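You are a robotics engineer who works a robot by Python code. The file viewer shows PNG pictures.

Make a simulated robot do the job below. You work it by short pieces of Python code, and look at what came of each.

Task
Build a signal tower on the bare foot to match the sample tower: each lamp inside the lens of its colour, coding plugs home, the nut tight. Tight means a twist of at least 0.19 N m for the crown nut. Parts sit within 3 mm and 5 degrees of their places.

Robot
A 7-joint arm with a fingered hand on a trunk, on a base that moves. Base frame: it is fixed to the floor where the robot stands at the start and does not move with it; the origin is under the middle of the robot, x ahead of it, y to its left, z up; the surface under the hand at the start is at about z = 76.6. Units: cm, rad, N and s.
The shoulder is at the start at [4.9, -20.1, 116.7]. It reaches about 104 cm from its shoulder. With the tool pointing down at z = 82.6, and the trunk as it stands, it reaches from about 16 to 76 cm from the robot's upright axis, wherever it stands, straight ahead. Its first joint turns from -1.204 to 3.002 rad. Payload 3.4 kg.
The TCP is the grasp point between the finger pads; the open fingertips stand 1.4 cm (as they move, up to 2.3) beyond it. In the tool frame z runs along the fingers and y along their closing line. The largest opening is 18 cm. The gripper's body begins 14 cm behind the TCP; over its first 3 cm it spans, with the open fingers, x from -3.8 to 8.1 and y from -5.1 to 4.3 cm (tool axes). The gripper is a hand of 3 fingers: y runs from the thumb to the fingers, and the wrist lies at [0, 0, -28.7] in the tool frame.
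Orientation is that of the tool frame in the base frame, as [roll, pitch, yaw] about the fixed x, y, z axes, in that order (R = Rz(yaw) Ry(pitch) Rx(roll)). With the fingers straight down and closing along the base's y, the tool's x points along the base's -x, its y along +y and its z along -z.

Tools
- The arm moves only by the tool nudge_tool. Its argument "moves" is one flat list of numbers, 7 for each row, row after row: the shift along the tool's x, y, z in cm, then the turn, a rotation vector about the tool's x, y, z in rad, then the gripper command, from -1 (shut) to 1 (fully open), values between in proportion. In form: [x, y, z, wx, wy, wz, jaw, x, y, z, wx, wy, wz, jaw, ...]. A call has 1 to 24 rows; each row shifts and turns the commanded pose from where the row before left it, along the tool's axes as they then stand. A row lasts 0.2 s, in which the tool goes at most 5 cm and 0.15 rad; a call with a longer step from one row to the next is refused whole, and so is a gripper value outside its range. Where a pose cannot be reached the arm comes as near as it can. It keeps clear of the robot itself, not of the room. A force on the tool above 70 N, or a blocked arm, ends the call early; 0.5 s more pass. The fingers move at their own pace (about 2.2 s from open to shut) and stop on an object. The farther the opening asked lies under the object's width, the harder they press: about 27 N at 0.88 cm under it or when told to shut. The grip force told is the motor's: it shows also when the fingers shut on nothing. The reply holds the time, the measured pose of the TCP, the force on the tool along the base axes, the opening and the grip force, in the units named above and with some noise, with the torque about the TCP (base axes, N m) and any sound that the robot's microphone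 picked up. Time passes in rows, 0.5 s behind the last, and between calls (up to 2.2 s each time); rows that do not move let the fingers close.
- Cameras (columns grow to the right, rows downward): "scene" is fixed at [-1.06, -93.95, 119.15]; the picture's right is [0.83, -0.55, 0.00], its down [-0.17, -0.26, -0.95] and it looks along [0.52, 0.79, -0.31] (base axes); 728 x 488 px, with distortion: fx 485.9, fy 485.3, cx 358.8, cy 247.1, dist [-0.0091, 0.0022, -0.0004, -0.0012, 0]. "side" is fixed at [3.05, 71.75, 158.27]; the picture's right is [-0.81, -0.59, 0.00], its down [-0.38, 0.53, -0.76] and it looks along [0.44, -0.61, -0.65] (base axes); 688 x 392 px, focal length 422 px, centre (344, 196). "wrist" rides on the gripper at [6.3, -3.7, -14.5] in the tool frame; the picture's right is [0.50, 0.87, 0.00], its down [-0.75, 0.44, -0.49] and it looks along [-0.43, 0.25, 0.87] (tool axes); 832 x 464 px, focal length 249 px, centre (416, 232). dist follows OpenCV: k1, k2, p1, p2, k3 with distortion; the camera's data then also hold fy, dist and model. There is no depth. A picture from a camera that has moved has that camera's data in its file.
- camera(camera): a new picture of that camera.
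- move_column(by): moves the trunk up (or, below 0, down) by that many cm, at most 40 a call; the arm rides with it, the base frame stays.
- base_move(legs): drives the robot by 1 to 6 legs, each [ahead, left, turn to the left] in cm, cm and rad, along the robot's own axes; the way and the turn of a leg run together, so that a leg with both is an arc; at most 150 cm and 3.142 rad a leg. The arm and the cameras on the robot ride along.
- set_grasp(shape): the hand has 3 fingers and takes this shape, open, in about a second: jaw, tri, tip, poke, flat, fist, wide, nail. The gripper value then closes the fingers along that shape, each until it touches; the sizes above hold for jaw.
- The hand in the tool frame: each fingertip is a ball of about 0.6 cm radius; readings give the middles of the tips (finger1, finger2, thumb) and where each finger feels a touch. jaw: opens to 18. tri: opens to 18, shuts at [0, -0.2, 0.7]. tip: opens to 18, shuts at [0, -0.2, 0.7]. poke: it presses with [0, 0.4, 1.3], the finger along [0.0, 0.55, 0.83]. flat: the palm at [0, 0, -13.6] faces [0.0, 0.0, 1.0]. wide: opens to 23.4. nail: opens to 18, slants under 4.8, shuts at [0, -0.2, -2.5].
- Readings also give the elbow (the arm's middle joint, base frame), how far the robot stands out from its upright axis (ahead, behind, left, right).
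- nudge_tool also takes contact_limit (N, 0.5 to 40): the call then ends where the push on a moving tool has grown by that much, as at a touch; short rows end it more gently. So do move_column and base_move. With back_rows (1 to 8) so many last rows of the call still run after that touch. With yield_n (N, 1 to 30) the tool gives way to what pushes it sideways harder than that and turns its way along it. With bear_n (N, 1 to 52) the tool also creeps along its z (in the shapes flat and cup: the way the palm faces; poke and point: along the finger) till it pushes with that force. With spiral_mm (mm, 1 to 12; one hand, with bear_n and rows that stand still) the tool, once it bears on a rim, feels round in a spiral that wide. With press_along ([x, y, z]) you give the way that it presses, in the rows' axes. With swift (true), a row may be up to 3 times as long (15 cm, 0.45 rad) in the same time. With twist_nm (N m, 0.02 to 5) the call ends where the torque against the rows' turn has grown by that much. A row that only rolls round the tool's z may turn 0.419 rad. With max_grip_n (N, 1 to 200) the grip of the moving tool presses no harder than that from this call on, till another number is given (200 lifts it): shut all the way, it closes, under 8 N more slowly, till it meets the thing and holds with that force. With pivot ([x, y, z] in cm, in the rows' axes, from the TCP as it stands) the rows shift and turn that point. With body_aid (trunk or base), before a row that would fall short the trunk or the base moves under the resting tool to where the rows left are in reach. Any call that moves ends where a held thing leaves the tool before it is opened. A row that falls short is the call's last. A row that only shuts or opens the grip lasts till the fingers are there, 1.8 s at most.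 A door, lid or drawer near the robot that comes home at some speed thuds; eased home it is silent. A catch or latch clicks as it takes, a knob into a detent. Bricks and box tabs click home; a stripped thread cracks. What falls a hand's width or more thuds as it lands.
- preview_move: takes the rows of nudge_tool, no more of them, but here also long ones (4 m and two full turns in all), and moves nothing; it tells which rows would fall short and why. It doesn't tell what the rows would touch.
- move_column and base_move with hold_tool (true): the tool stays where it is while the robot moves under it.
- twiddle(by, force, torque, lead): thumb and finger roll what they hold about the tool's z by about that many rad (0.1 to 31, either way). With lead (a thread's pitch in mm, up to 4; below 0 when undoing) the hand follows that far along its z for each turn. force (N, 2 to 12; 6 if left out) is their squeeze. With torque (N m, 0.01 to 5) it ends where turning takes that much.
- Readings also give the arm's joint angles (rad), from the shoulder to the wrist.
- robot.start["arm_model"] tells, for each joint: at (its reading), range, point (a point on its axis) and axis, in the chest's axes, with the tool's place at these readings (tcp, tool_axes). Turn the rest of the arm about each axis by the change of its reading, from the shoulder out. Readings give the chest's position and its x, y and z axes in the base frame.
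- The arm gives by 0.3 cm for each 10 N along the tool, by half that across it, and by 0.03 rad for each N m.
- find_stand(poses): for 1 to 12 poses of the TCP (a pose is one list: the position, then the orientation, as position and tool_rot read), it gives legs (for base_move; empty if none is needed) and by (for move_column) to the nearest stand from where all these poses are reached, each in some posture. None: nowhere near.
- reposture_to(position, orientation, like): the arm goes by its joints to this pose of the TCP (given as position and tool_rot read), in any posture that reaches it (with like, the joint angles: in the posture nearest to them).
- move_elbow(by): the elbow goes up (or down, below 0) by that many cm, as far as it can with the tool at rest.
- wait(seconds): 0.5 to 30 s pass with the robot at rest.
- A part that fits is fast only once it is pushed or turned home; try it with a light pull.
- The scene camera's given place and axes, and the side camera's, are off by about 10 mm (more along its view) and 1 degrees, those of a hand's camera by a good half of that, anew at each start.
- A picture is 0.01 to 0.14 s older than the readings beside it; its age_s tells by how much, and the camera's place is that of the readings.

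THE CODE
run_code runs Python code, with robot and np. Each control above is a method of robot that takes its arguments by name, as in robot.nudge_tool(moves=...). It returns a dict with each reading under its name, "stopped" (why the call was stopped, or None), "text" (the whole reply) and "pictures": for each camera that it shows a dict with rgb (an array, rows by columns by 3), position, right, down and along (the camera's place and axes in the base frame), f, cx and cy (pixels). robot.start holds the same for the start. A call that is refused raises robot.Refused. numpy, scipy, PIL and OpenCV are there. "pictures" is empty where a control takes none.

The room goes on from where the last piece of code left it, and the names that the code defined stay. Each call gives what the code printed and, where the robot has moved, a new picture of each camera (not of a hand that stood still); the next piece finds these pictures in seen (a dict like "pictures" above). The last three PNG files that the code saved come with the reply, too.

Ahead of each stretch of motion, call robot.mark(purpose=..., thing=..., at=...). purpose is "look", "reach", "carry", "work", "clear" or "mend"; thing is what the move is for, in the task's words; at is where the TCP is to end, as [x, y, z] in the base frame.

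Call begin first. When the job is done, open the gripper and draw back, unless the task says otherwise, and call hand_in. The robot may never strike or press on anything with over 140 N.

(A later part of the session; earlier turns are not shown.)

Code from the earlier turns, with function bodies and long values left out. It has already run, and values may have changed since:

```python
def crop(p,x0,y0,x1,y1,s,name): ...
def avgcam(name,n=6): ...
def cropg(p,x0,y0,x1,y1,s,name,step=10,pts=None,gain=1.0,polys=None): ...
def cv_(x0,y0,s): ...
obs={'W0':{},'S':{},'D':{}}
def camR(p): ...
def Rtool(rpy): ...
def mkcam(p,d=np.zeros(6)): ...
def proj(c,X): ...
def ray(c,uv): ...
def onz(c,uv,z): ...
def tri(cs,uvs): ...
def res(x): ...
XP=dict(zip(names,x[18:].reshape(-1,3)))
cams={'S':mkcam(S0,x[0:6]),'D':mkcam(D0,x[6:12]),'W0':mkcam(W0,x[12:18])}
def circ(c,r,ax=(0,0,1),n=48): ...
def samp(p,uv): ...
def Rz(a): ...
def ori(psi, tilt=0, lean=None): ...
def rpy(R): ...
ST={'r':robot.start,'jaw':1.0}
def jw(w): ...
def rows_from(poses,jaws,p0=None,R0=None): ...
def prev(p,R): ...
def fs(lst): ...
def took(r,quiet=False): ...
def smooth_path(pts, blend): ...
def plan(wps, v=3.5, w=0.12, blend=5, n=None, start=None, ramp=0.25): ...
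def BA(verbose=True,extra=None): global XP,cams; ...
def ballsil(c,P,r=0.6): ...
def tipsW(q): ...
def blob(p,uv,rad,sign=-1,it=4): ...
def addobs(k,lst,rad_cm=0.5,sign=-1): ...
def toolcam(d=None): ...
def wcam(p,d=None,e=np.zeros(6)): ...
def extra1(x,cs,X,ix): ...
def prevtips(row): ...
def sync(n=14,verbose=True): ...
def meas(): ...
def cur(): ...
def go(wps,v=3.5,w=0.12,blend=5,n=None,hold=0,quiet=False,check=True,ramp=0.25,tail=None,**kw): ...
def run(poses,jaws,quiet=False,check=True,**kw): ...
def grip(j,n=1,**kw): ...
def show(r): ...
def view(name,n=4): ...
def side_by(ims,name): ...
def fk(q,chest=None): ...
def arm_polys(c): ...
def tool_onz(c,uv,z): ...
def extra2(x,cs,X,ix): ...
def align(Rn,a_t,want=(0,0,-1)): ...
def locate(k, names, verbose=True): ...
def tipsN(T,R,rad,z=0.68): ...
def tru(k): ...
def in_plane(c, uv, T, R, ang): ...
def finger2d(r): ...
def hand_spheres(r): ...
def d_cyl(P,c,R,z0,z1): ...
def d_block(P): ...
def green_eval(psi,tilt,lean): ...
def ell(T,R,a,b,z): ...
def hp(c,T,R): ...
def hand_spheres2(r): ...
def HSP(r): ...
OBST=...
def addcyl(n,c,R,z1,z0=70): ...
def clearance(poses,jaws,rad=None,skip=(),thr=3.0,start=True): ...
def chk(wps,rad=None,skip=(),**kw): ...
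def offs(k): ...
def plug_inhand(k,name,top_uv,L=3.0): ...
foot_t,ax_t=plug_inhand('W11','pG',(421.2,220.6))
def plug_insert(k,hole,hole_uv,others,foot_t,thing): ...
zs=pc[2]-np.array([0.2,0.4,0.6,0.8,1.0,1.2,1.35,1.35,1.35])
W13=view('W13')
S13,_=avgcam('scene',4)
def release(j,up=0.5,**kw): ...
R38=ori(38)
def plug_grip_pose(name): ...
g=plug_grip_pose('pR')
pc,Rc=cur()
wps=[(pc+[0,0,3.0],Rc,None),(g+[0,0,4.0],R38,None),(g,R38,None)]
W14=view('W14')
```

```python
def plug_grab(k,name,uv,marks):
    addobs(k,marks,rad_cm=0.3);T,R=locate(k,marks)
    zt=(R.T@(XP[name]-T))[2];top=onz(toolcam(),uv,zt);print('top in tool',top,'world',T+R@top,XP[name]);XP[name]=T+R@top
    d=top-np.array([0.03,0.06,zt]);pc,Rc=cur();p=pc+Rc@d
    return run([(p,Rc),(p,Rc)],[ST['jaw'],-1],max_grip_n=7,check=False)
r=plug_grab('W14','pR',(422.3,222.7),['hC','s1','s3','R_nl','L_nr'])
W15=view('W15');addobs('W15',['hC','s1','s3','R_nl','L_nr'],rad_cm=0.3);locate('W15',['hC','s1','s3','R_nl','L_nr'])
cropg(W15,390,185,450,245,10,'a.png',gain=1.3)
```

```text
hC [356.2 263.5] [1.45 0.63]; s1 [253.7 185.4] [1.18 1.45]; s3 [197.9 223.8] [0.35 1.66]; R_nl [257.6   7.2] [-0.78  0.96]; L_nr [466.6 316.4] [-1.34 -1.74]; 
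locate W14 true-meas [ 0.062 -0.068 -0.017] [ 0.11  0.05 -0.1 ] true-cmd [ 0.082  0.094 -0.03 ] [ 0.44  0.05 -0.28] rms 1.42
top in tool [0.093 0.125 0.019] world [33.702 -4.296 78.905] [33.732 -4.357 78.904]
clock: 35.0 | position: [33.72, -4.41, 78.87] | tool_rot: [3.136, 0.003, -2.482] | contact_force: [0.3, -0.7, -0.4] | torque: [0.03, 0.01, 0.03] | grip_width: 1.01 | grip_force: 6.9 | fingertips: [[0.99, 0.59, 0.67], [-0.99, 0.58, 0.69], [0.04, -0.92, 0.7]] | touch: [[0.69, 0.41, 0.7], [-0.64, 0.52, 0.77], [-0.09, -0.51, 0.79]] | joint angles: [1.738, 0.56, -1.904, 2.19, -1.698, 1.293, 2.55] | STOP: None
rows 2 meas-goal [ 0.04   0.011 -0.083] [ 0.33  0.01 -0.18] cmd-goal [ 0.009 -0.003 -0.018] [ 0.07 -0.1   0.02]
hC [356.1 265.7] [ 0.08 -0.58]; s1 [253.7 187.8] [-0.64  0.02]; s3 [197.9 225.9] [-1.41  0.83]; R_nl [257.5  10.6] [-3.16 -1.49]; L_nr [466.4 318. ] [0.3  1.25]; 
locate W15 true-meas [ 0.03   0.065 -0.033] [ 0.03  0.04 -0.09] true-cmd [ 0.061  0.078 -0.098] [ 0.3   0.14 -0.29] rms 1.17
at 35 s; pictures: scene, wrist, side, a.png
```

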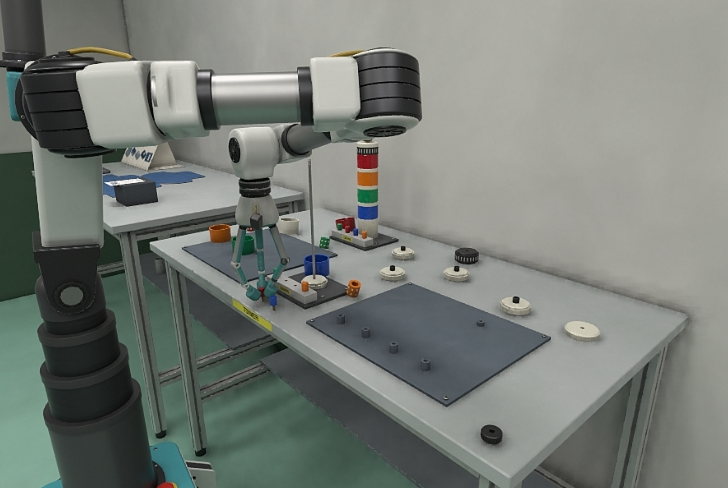

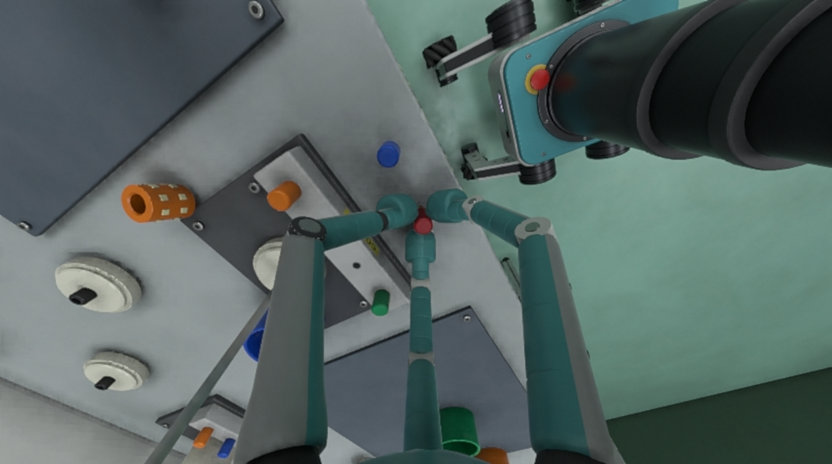

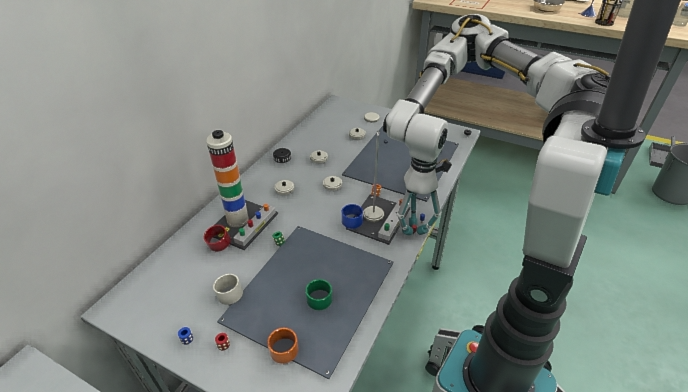

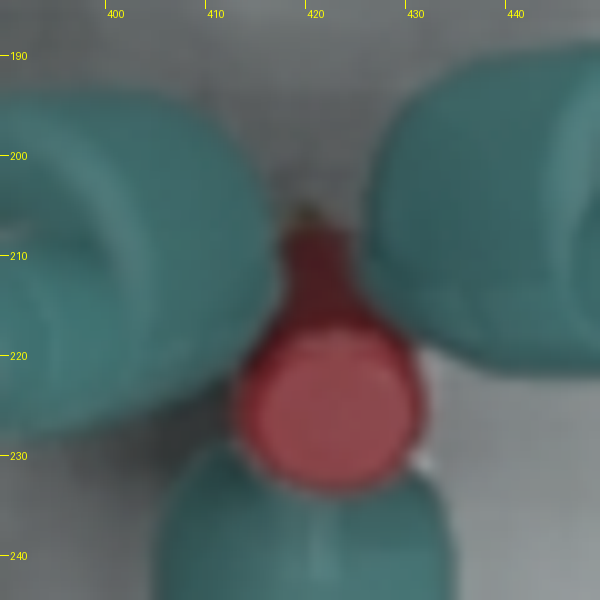

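```python
foot_t,ax_t=plug_inhand('W15','pR',(422.6,225.5))
f2=onz(toolcam(),(420.3,206.8),foot_t[2]);print(f2,proj(toolcam(),foot_t))
top1=foot_t-ax_t;foot_t=(foot_t+f2)/2;ax_t=foot_t-top1
def plug_carry(hole,name,thing,Rn):
    Rp=align(Rn,ax_t);tgt=XP[hole]+[0,0,0.7]-Rp@foot_t-np.array([0,0.09,0.08])
    pc,Rc=cur();OBST.pop(name)
    wps=[(np.r_[pc[:2],tgt[2]+1.0],Rc,None),(tgt+[-0.3,0,0.8],Rp,None),(tgt,Rp,None)]
    c=chk(wps,rad=1.15,v=1.8,blend=1.0);assert c.get('rod',[9])[0]>0.4
    robot.mark(purpose='carry',thing=thing,at=[float(v) for v in tgt-[0,0,2.0]])
    return go(wps,v=1.8,blend=1.0,max_grip_n=10,hold=2)
r=plug_carry('hC','pR','red coding plug',R38)
W16=view('W16');c=wcam(W16);S16,_=avgcam('scene',4)
side_by([cropg(W16,385,150,455,245,9,None,pts=[proj(c,XP[n]) for n in XP]+[proj(toolcam(),foot_t)],gain=1.3),cropg(S16,268,250,308,290,14,None,gain=1.3,pts=proj(cams['S'],[W16['tcp'][0]+W16['tcp'][1]@foot_t,XP['hC']]))],'a.png')
```

```text
top0 [ 0.008  0.068 -0.068] top1 [-0.051  0.232 -0.068] foot [0.016 0.049 2.932] tilt from vertical 3.325871721263112
[-0.01   0.055  2.932] [420.393 206.506]
clear 8 {'rod': (1.25, 8, 20), 'block': (1.67, 8, 2), 'table': (1.22, 0, 0), 'pB': (1.53, 0, 2), 'pG': (0.98, 8, 1)}
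clock: 37.1 | position: [40.09, -3.08, 82.15] | tool_rot: [3.081, 0.02, -2.481] | contact_force: [0.3, 0.4, 1.1] | mean force: [0.31, 0.31, -0.08] | torque: [-0.04, 0.01, 0.02] | grip_width: 1.11 | grip_force: 9.6 | fingertips: [[1.0, 0.61, 0.69], [-0.99, 0.58, 0.69], [0.0, -0.73, 0.64]] | touch: [[0.57, 0.51, 0.71], [-0.71, 0.46, 0.7], [-0.14, -0.32, 0.67]] | joint angles: [1.77, 0.597, -1.838, 2.025, -1.56, 1.293, 2.321] | STOP: None
rows 10 meas-goal [ 0.191 -0.01  -0.173] [ 0.1  -0.07 -0.12] cmd-goal [-0.011 -0.019  0.003] [-0.06  0.07 -0.02]
at 37 s; pictures: scene, wrist, side, a.png
```

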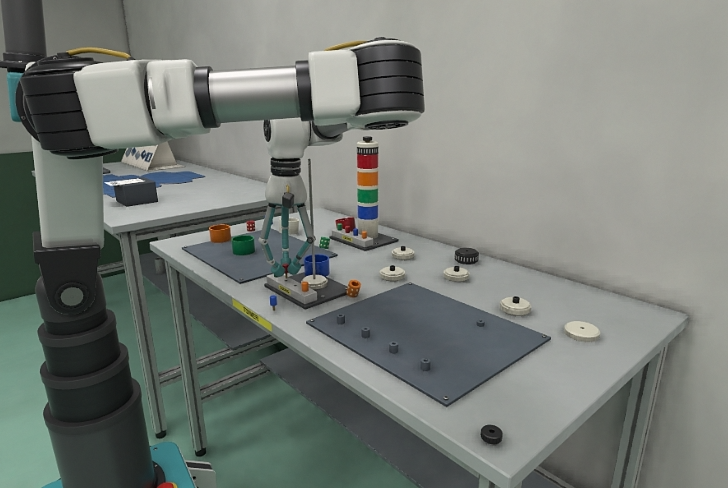

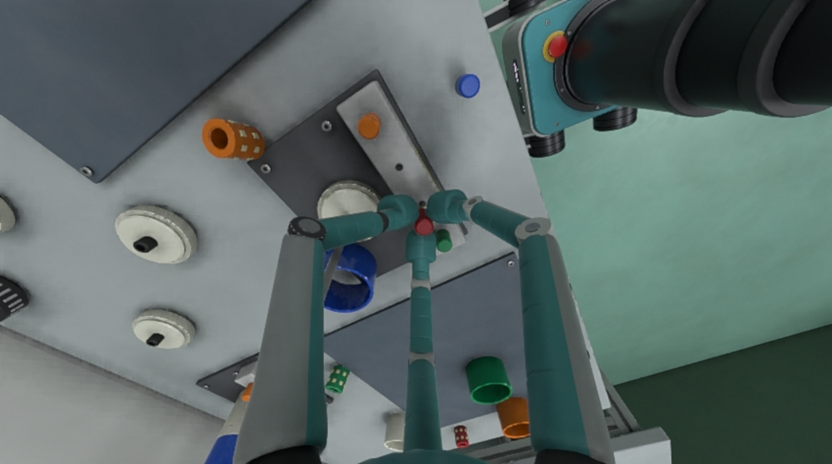

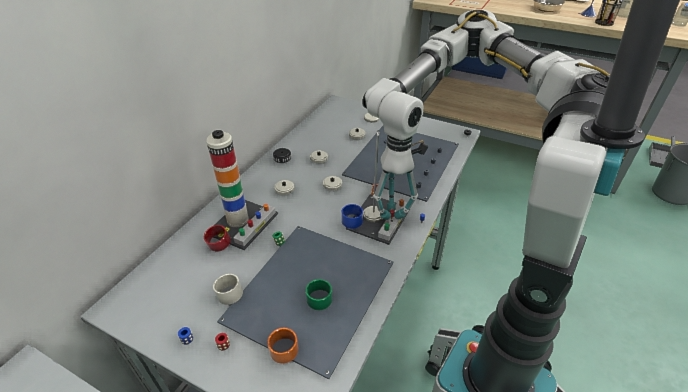

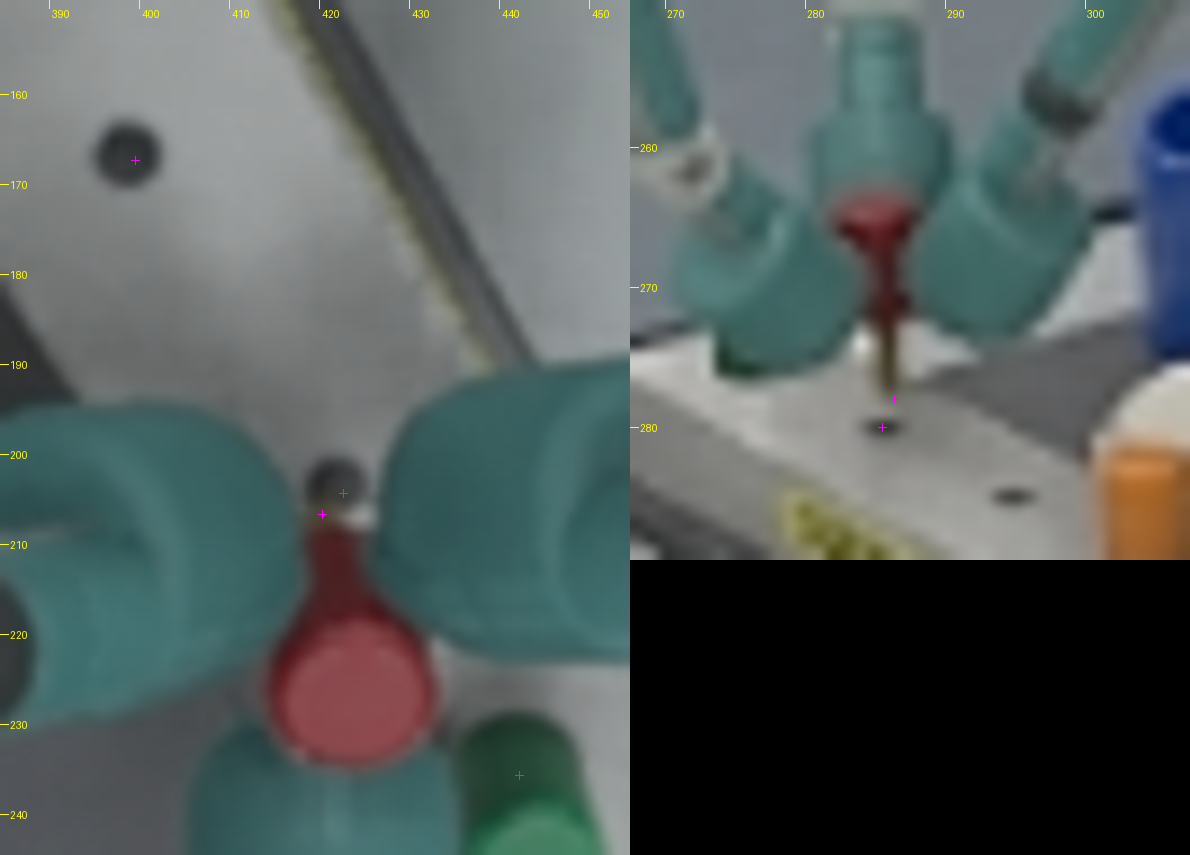

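```python
def plug_insert(k,hole,hole_uv,others,foot_t,thing):
    addobs(k,others,rad_cm=0.45);obs[k][hole]=hole_uv
    Tt,Rt=locate(k,others+[hole])
    hole_t=onz(toolcam(),hole_uv,(Rt.T@(XP[hole]-Tt))[2]);d=Rt@(hole_t-foot_t);print('pin to hole',d)
    assert np.hypot(*d[:2])<0.35
    pc,Rc=cur();xy=pc[:2]+d[:2];z0=pc[2]+d[2]
    robot.mark(purpose='work',thing=thing,at=[float(xy[0]),float(xy[1]),float(z0-1.3)])
    zs=z0-np.array([-0.35,-0.15,0.1,0.35,0.55])
    r=run([(np.r_[xy,z],Rc) for z in zs],[-1]*len(zs),contact_limit=6)
    sunk=Tt[2]+d[2]-r['position'][2];print('pin depth',sunk)
    if r['stopped'] or sunk<0.25: print('met something early');return r
    zs=z0-np.array([0.8,1.0,1.2,1.4,1.6,1.78,1.9,1.9,1.9])
    r=run([(np.r_[xy,z],Rc) for z in zs],[-1]*len(zs),contact_limit=16,max_grip_n=25)
    return r
foot_t=onz(toolcam(),(420.6,207.0),2.93)
r=plug_insert('W16','hC',(421.8,203.6),['hB','s1','s3'],foot_t,'red coding plug')
S17,_=avgcam('scene',4)
cropg(S17,268,250,308,290,14,'a.png',gain=1.3,pts=proj(cams['S'],[XP['hC']+[0,0,1.7],XP['hC']]))
```

```text
hB [399.5 167.3] [-0.88 -0.48]; s1 [327.  126.2] [4.53 0.45]; s3 [265.9 168.5] [ 1.7  -2.04]; 
locate W16 true-meas [-0.066  0.005  0.186] [-0.02 -0.02  0.01] true-cmd [0.136 0.014 0.01 ] [ 0.14 -0.17 -0.09] rms 2.12
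pin to hole [-0.122  0.054 -0.637]
clock: 38.5 | position: [39.78, -2.96, 81.25] | tool_rot: [3.081, 0.02, -2.481] | contact_force: [0.7, -0.6, 3.7] | torque: [0.02, -0.05, 0.01] | grip_width: 1.06 | grip_force: 9.6 | fingertips: [[1.0, 0.61, 0.69], [-0.99, 0.58, 0.69], [0.0, -0.73, 0.64]] | touch: [[0.66, 0.46, 0.74], [-0.75, 0.48, 0.61], [-0.11, -0.55, 0.71]] | joint angles: [1.752, 0.593, -1.847, 2.028, -1.583, 1.281, 2.332] | STOP: None
rows 5 meas-goal [0.014 0.075 0.111] [ 0.16 -0.15 -0.1 ] cmd-goal [ 0.003  0.028 -0.003] [-0.03  0.05 -0.08]
pin depth 0.44851915350692195
clock: 40.4 | position: [39.76, -3.18, 80.2] | tool_rot: [3.081, 0.022, -2.481] | contact_force: [0.4, -1.6, 10.0] | mean force: [0.56, -2.83, 10.29] | torque: [0.02, 0.04, 0.0] | grip_width: 1.14 | grip_force: 25.2 | fingertips: [[0.84, 0.55, 0.59], [-0.96, 0.56, 0.59], [0.01, -0.68, 0.5]] | touch: [[0.59, 0.5, 0.62], [-0.67, 0.6, 0.66], [-0.01, -0.46, 0.58]] | joint angles: [1.735, 0.59, -1.854, 2.018, -1.602, 1.272, 2.33] | heard: snap | STOP: None
rows 9 meas-goal [-0.006 -0.145  0.411] [ 0.23 -0.24 -0.1 ] cmd-goal [0.028 0.032 0.011] [ 0.01 -0.07  0.17]
at 40 s; pictures: scene, wrist, side, a.png
```

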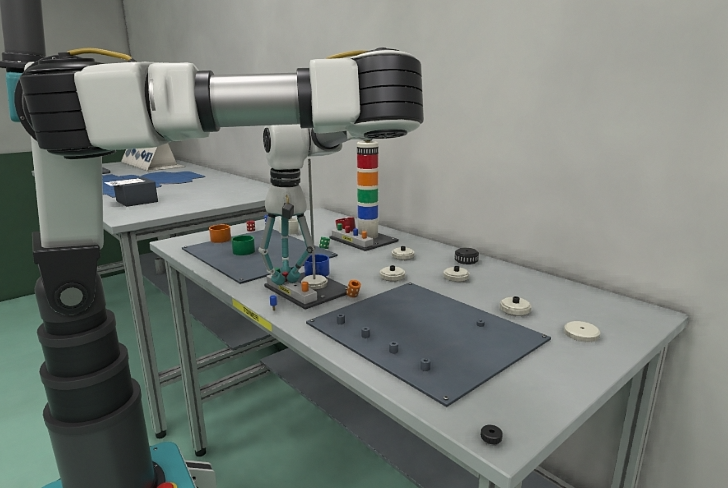

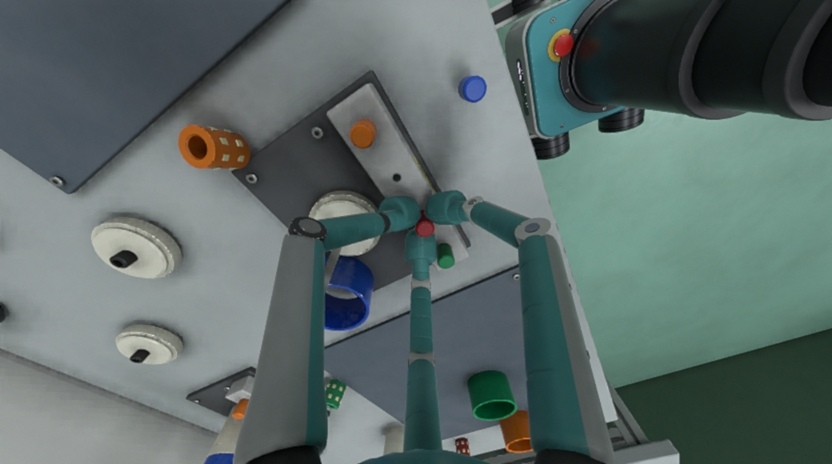

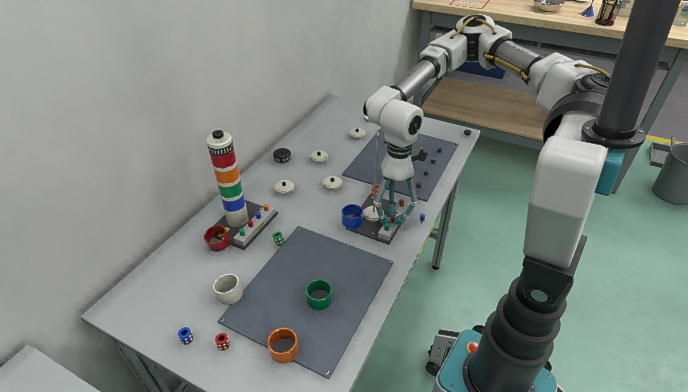

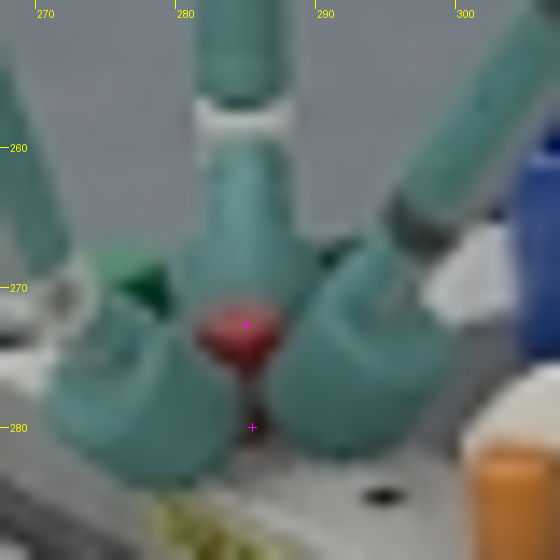

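```python
for k in ['W14','W15','W16']: obs.pop(k,None)
addcyl('pR',XP['hC'],0.7,80.5)
robot.mark(purpose='clear',thing='red coding plug',at=[39.8,-3.1,83.3])
release(jw(2.2),up=0.45,quiet=True)
g=plug_grip_pose('pB')+[-0.03,0,0.1];pc,Rc=cur()
wps=[(pc+[0,0,3.0],Rc,None),(g+[0,0,4.0],R38,None),(g,R38,None)]
chk(wps,v=1.8,blend=1.2)
robot.mark(purpose='reach',thing='blue coding plug',at=[float(v) for v in g])
r=go(wps,v=1.8,blend=1.2,hold=2)
W18=view('W18');c=wcam(W18)
cropg(W18,390,185,450,245,10,'a.png',polys=[proj(toolcam(),circ([0.0,0.12,0.1],0.65))],gain=1.3)
```

```text
clear 12 {'rod': (1.39, 2, 20), 'block': (-0.43, 0, 2), 'basedisc': (1.71, 0, 2), 'table': (1.37, 12, 0), 'pO': (1.72, 6, 2), 'pB': (0.43, 11, 1), 'pG': (0.07, 0, 1), 'pR': (0.3, 0, 1)}
clock: 44.9 | position: [33.93, -9.54, 79.04] | tool_rot: [3.138, -0.004, -2.481] | contact_force: [0.1, -0.6, -1.0] | mean force: [0.3, -0.65, 0.14] | torque: [-0.01, 0.01, 0.01] | grip_width: 2.3 | grip_force: 0.0 | fingertips: [[1.49, 0.84, 0.73], [-1.45, 0.87, 0.71], [0.02, -1.68, 0.68]] | joint angles: [1.756, 0.731, -1.916, 2.253, -1.705, 1.311, 2.438] | STOP: None
rows 14 meas-goal [ 0.04   0.007 -0.014] [ 0.02  0.31 -0.15] cmd-goal [ 0.015 -0.008  0.008] [-0.08  0.04 -0.01]
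at 45 s; pictures: scene, wrist, side, a.png
```

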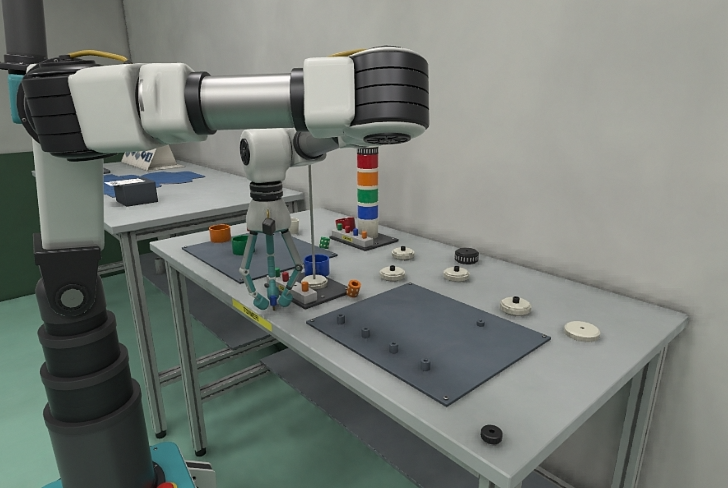

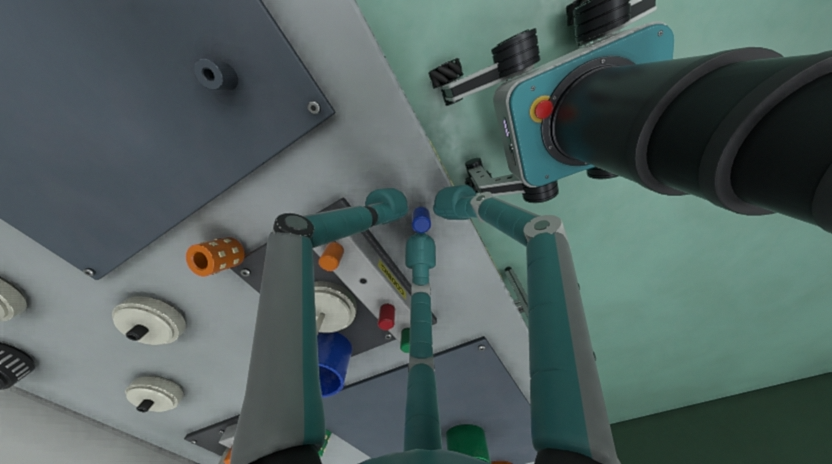

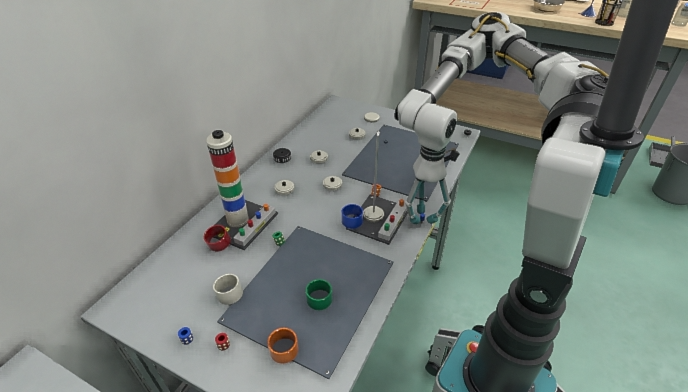

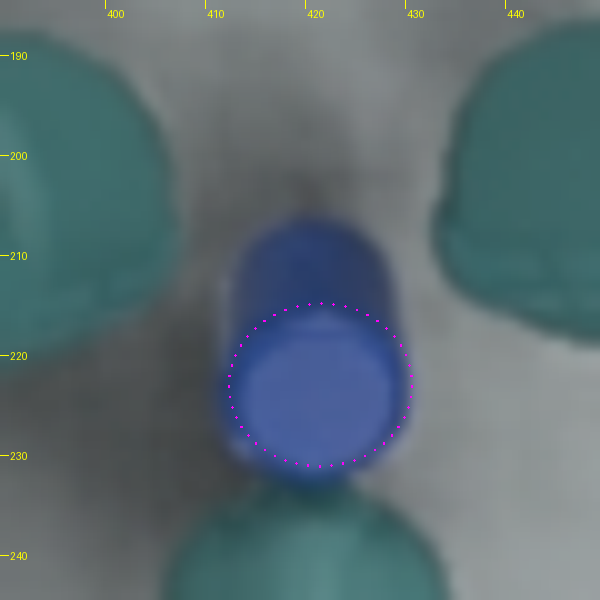

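```python
mk=['hB','b1']
addobs('W18',mk,rad_cm=0.45);T,R=locate('W18',mk)
zt=(R.T@(XP['pB']-T))[2];top=onz(toolcam(),(421.2,224.2),zt);print(top,T+R@top,XP['pB']);XP['pB']=T+R@top
r=grip(-1,max_grip_n=7)
W19=view('W19');addobs('W19',mk,rad_cm=0.45);locate('W19',mk)
cropg(W19,390,185,450,245,10,'a.png',gain=1.3)
```

```text
hB [362.7 279.8] [0.09 0.8 ]; b1 [208.6  72.5] [-0.32  1.03]; 
locate W18 true-meas [-0.014 -0.043 -0.043] [ 0.02  0.01 -0.03] true-cmd [ 0.011 -0.027 -0.065] [ 0.12  0.28 -0.17] rms 0.32
[-0.069  0.13   0.063] [33.89  -9.438 78.934] [33.886 -9.456 78.934]
clock: 46.2 | position: [33.94, -9.54, 79.04] | tool_rot: [3.138, -0.004, -2.481] | contact_force: [-0.3, -0.1, -0.4] | mean force: [0.28, -0.16, 0.14] | torque: [0.03, 0.0, -0.01] | grip_width: 1.18 | grip_force: 5.1 | fingertips: [[0.87, 0.54, 0.75], [-1.18, 0.66, 0.68], [-0.01, -1.02, 0.62]] | touch: [[0.53, 0.34, 0.69], [-0.68, 0.41, 0.59], [-0.15, -0.67, 0.73]] | joint angles: [1.756, 0.731, -1.916, 2.253, -1.705, 1.309, 2.438] | STOP: None
rows 1 meas-goal [ 0.035  0.016 -0.022] [ 0.1   0.27 -0.14] cmd-goal [-0.006 -0.017  0.001] [-0.05  0.   -0.04]
hB [362.8 279.8] [0.21 0.84]; b1 [208.7  72.4] [-0.22  1.17]; 
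locate W19 true-meas [-0.009 -0.049 -0.042] [ 0.02  0.01 -0.05] true-cmd [ 0.032 -0.016 -0.066] [ 0.17  0.28 -0.15] rms 0.36
at 46 s; pictures: scene, wrist, side, a.png
```

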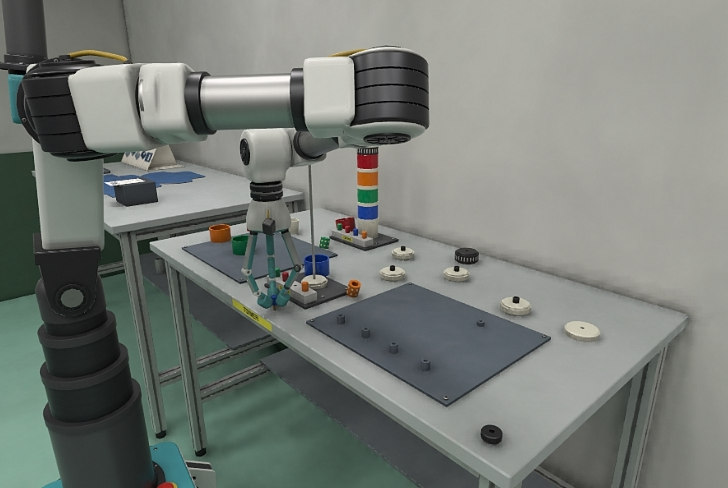

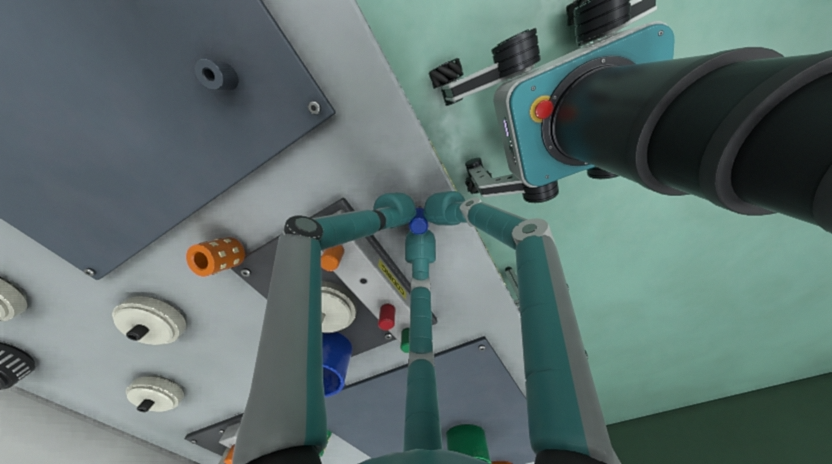

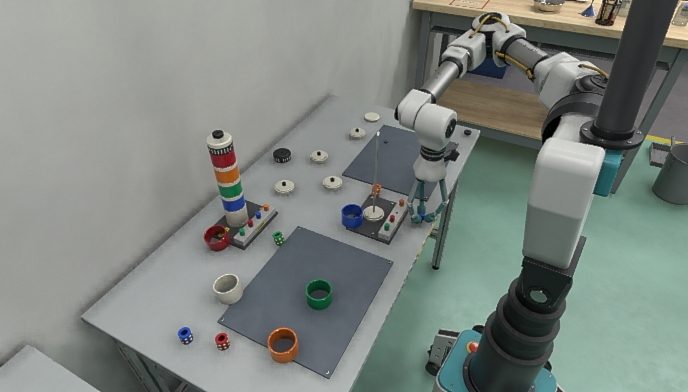

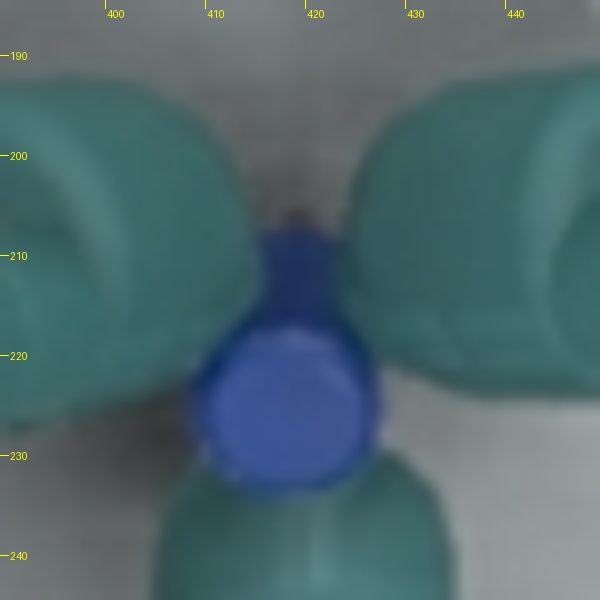

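```python
foot_t,ax_t=plug_inhand('W19','pB',(418.2,225.4))
r=plug_carry('hB','pB','blue coding plug',R38)
W20=view('W20');c=wcam(W20);S20,_=avgcam('scene',4)
side_by([cropg(W20,385,150,455,245,9,None,pts=[proj(c,XP[n]) for n in XP]+[proj(toolcam(),foot_t)],gain=1.3),cropg(S20,276,255,316,295,14,None,gain=1.3,pts=proj(cams['S'],[W20['tcp'][0]+W20['tcp'][1]@foot_t,XP['hB']]))],'a.png')
```

```text
top0 [-0.061  0.144  0.064] top1 [-0.259 -0.006  0.064] foot [-0.073  0.132  3.064] tilt from vertical 4.72878164178213
clear 9 {'block': (1.83, 9, 0), 'table': (1.35, 0, 1), 'pO': (0.58, 9, 2), 'pR': (0.95, 9, 1)}
clock: 48.5 | position: [40.04, -6.44, 82.46] | tool_rot: [-3.099, 0.063, -2.475] | contact_force: [-0.2, -0.8, -0.9] | mean force: [-0.22, -0.18, -0.08] | torque: [0.02, 0.02, 0.03] | grip_width: 1.21 | grip_force: 6.6 | fingertips: [[0.87, 0.54, 0.75], [-1.18, 0.66, 0.68], [-0.01, -1.05, 0.63]] | touch: [[0.51, 0.29, 0.65], [-0.69, 0.43, 0.66], [-0.07, -0.66, 0.64]] | joint angles: [1.808, 0.648, -1.864, 2.129, -1.667, 1.325, 2.389] | STOP: None
rows 11 meas-goal [-0.027  0.15   0.002] [0.18 0.06 0.12] cmd-goal [0.008 0.012 0.029] [-0.    0.01  0.09]
at 49 s; pictures: scene, wrist, side, a.png
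```

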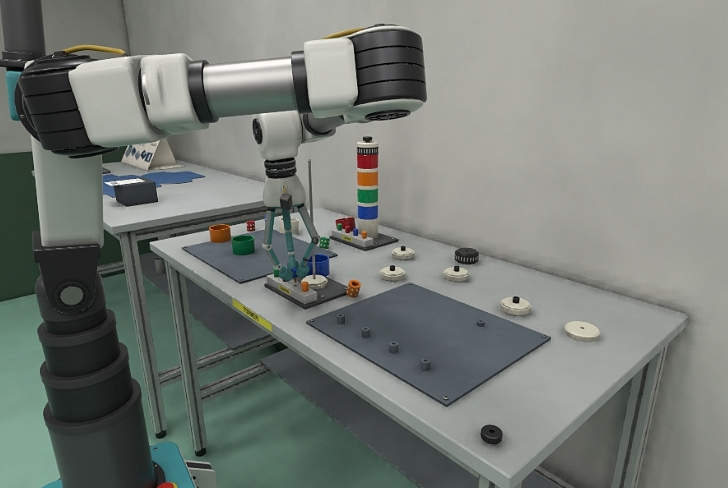

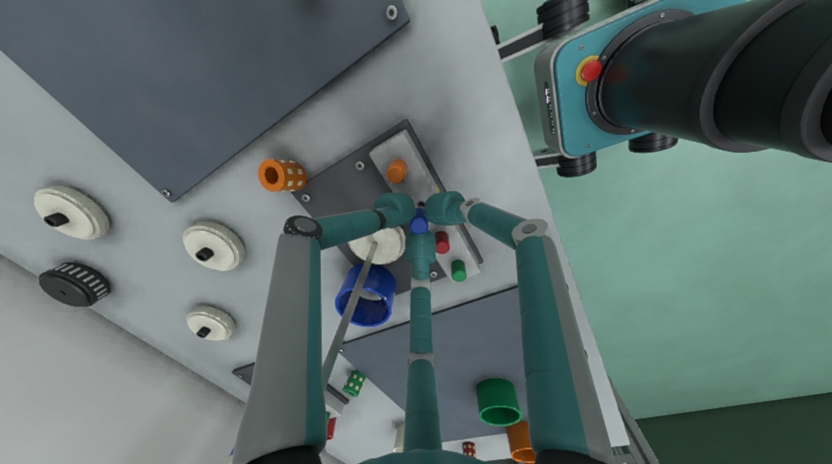

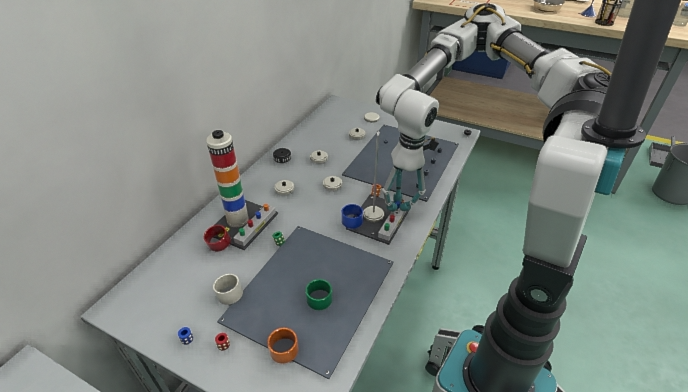

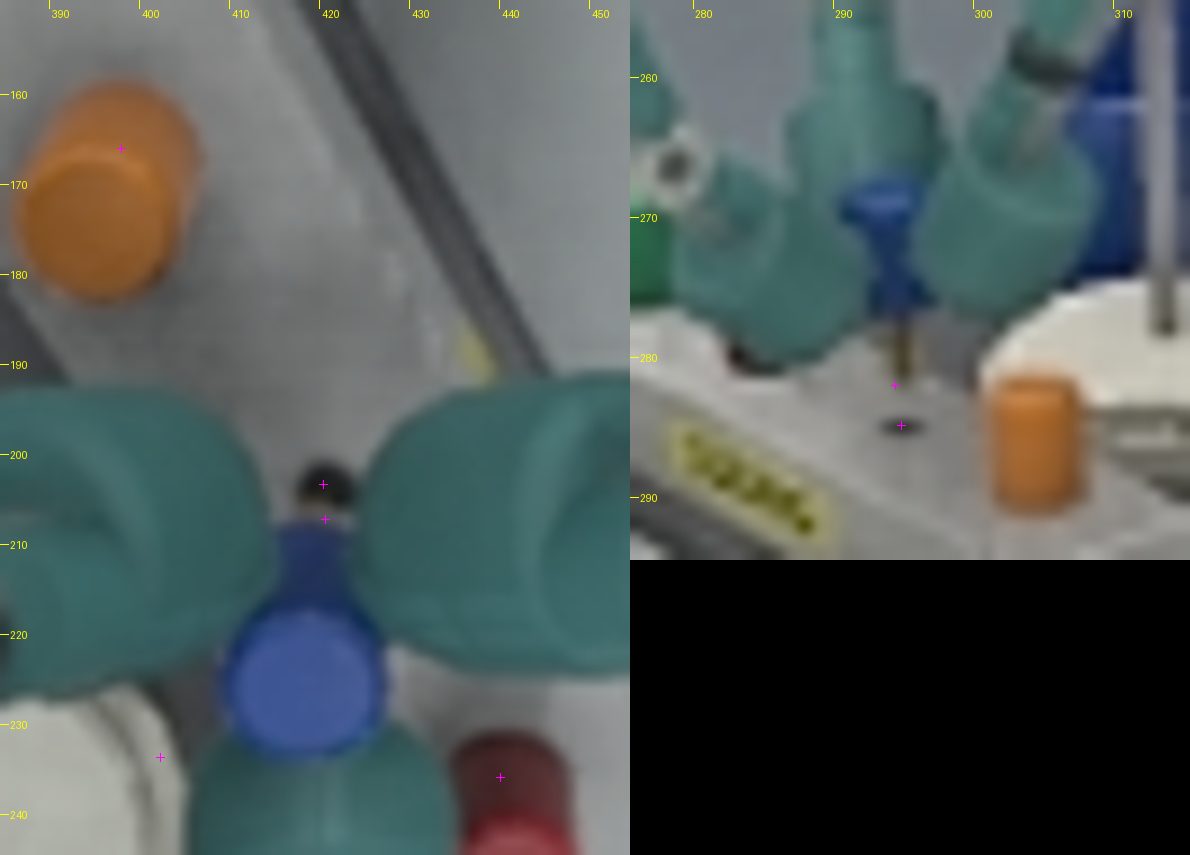

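```python
def plug_insert(k,hole,hole_uv,others,foot_t,thing):
    addobs(k,others,rad_cm=0.28);obs[k][hole]=hole_uv
    Tt,Rt=locate(k,others+[hole]);obs.pop(k)
    hole_t=onz(toolcam(),hole_uv,(Rt.T@(XP[hole]-Tt))[2]);d=Rt@(hole_t-foot_t);print('pin to hole',d)
    assert np.hypot(*d[:2])<0.35
    pc,Rc=cur();xy=pc[:2]+d[:2];z0=pc[2]+d[2]
    robot.mark(purpose='work',thing=thing,at=[float(xy[0]),float(xy[1]),float(z0-1.3)])
    zs=z0-np.array([-0.35,-0.15,0.1,0.35,0.55])
    r=run([(np.r_[xy,z],Rc) for z in zs],[-1]*len(zs),contact_limit=6)
    sunk=Tt[2]+d[2]-r['position'][2];print('pin depth',sunk)
    if r['stopped'] or sunk<0.25: print('met something early');return r
    zs=z0-np.array([0.8,1.0,1.2,1.4,1.6,1.78,1.9,1.9,1.9])
    r=run([(np.r_[xy,z],Rc) for z in zs],[-1]*len(zs),contact_limit=16,max_grip_n=25)
    return r
foot_t=onz(toolcam(),(419.8,207.3),3.05)
r=plug_insert('W20','hB',(420.7,204.0),['s1','s2','s3'],foot_t,'blue coding plug')
S21,_=avgcam('scene',4)
cropg(S21,276,255,316,295,14,'a.png',gain=1.3,pts=proj(cams['S'],[XP['hB']+[0,0,1.7],XP['hB']]))
```

```text
s1 [359.  164.3] [0.18 1.21]; s2 [432.9 273.5] [-1.45 -3.19]; s3 [305.  196.7] [-0.    1.23]; 
locate W20 true-meas [-0.009 -0.061  0.004] [ 0.01  0.01 -0.01] true-cmd [-0.044  0.077 -0.023] [0.2  0.06 0.03] rms 1.54
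pin to hole [-0.033  0.016 -0.645]
clock: 50.2 | position: [40.03, -6.49, 81.34] | tool_rot: [-3.099, 0.064, -2.476] | contact_force: [-1.3, -0.5, 2.7] | torque: [0.0, 0.03, -0.02] | grip_width: 1.22 | grip_force: 10.6 | fingertips: [[0.87, 0.54, 0.75], [-0.99, 0.59, 0.55], [-0.01, -1.05, 0.63]] | touch: [[0.44, 0.31, 0.67], [-0.71, 0.4, 0.61], [-0.1, -0.8, 0.56]] | joint angles: [1.787, 0.644, -1.874, 2.124, -1.693, 1.312, 2.395] | STOP: None
rows 5 meas-goal [-0.012  0.072  0.049] [ 0.22  0.01 -0.02] cmd-goal [ 0.009  0.028 -0.041] [ 0.06  0.02 -0.01]
pin depth 0.47845274031242013
clock: 52.1 | position: [39.98, -6.57, 80.25] | tool_rot: [-3.099, 0.064, -2.476] | contact_force: [-1.0, 0.4, 9.3] | mean force: [-0.93, 0.01, 8.12] | torque: [0.06, 0.02, -0.01] | grip_width: 1.39 | grip_force: 25.6 | fingertips: [[0.74, 0.46, 0.6], [-0.97, 0.71, 0.61], [0.06, -0.9, 0.44]] | touch: [[0.49, 0.26, 0.56], [-0.73, 0.44, 0.63], [-0.05, -0.71, 0.53]] | joint angles: [1.768, 0.641, -1.883, 2.117, -1.716, 1.304, 2.396] | heard: snap | STOP: None
rows 9 meas-goal [-0.062 -0.008  0.309] [ 0.22  0.01 -0.02] cmd-goal [0.013 0.006 0.02 ] [ 0.01 -0.   -0.07]
at 52 s; pictures: scene, wrist, side, a.png
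```

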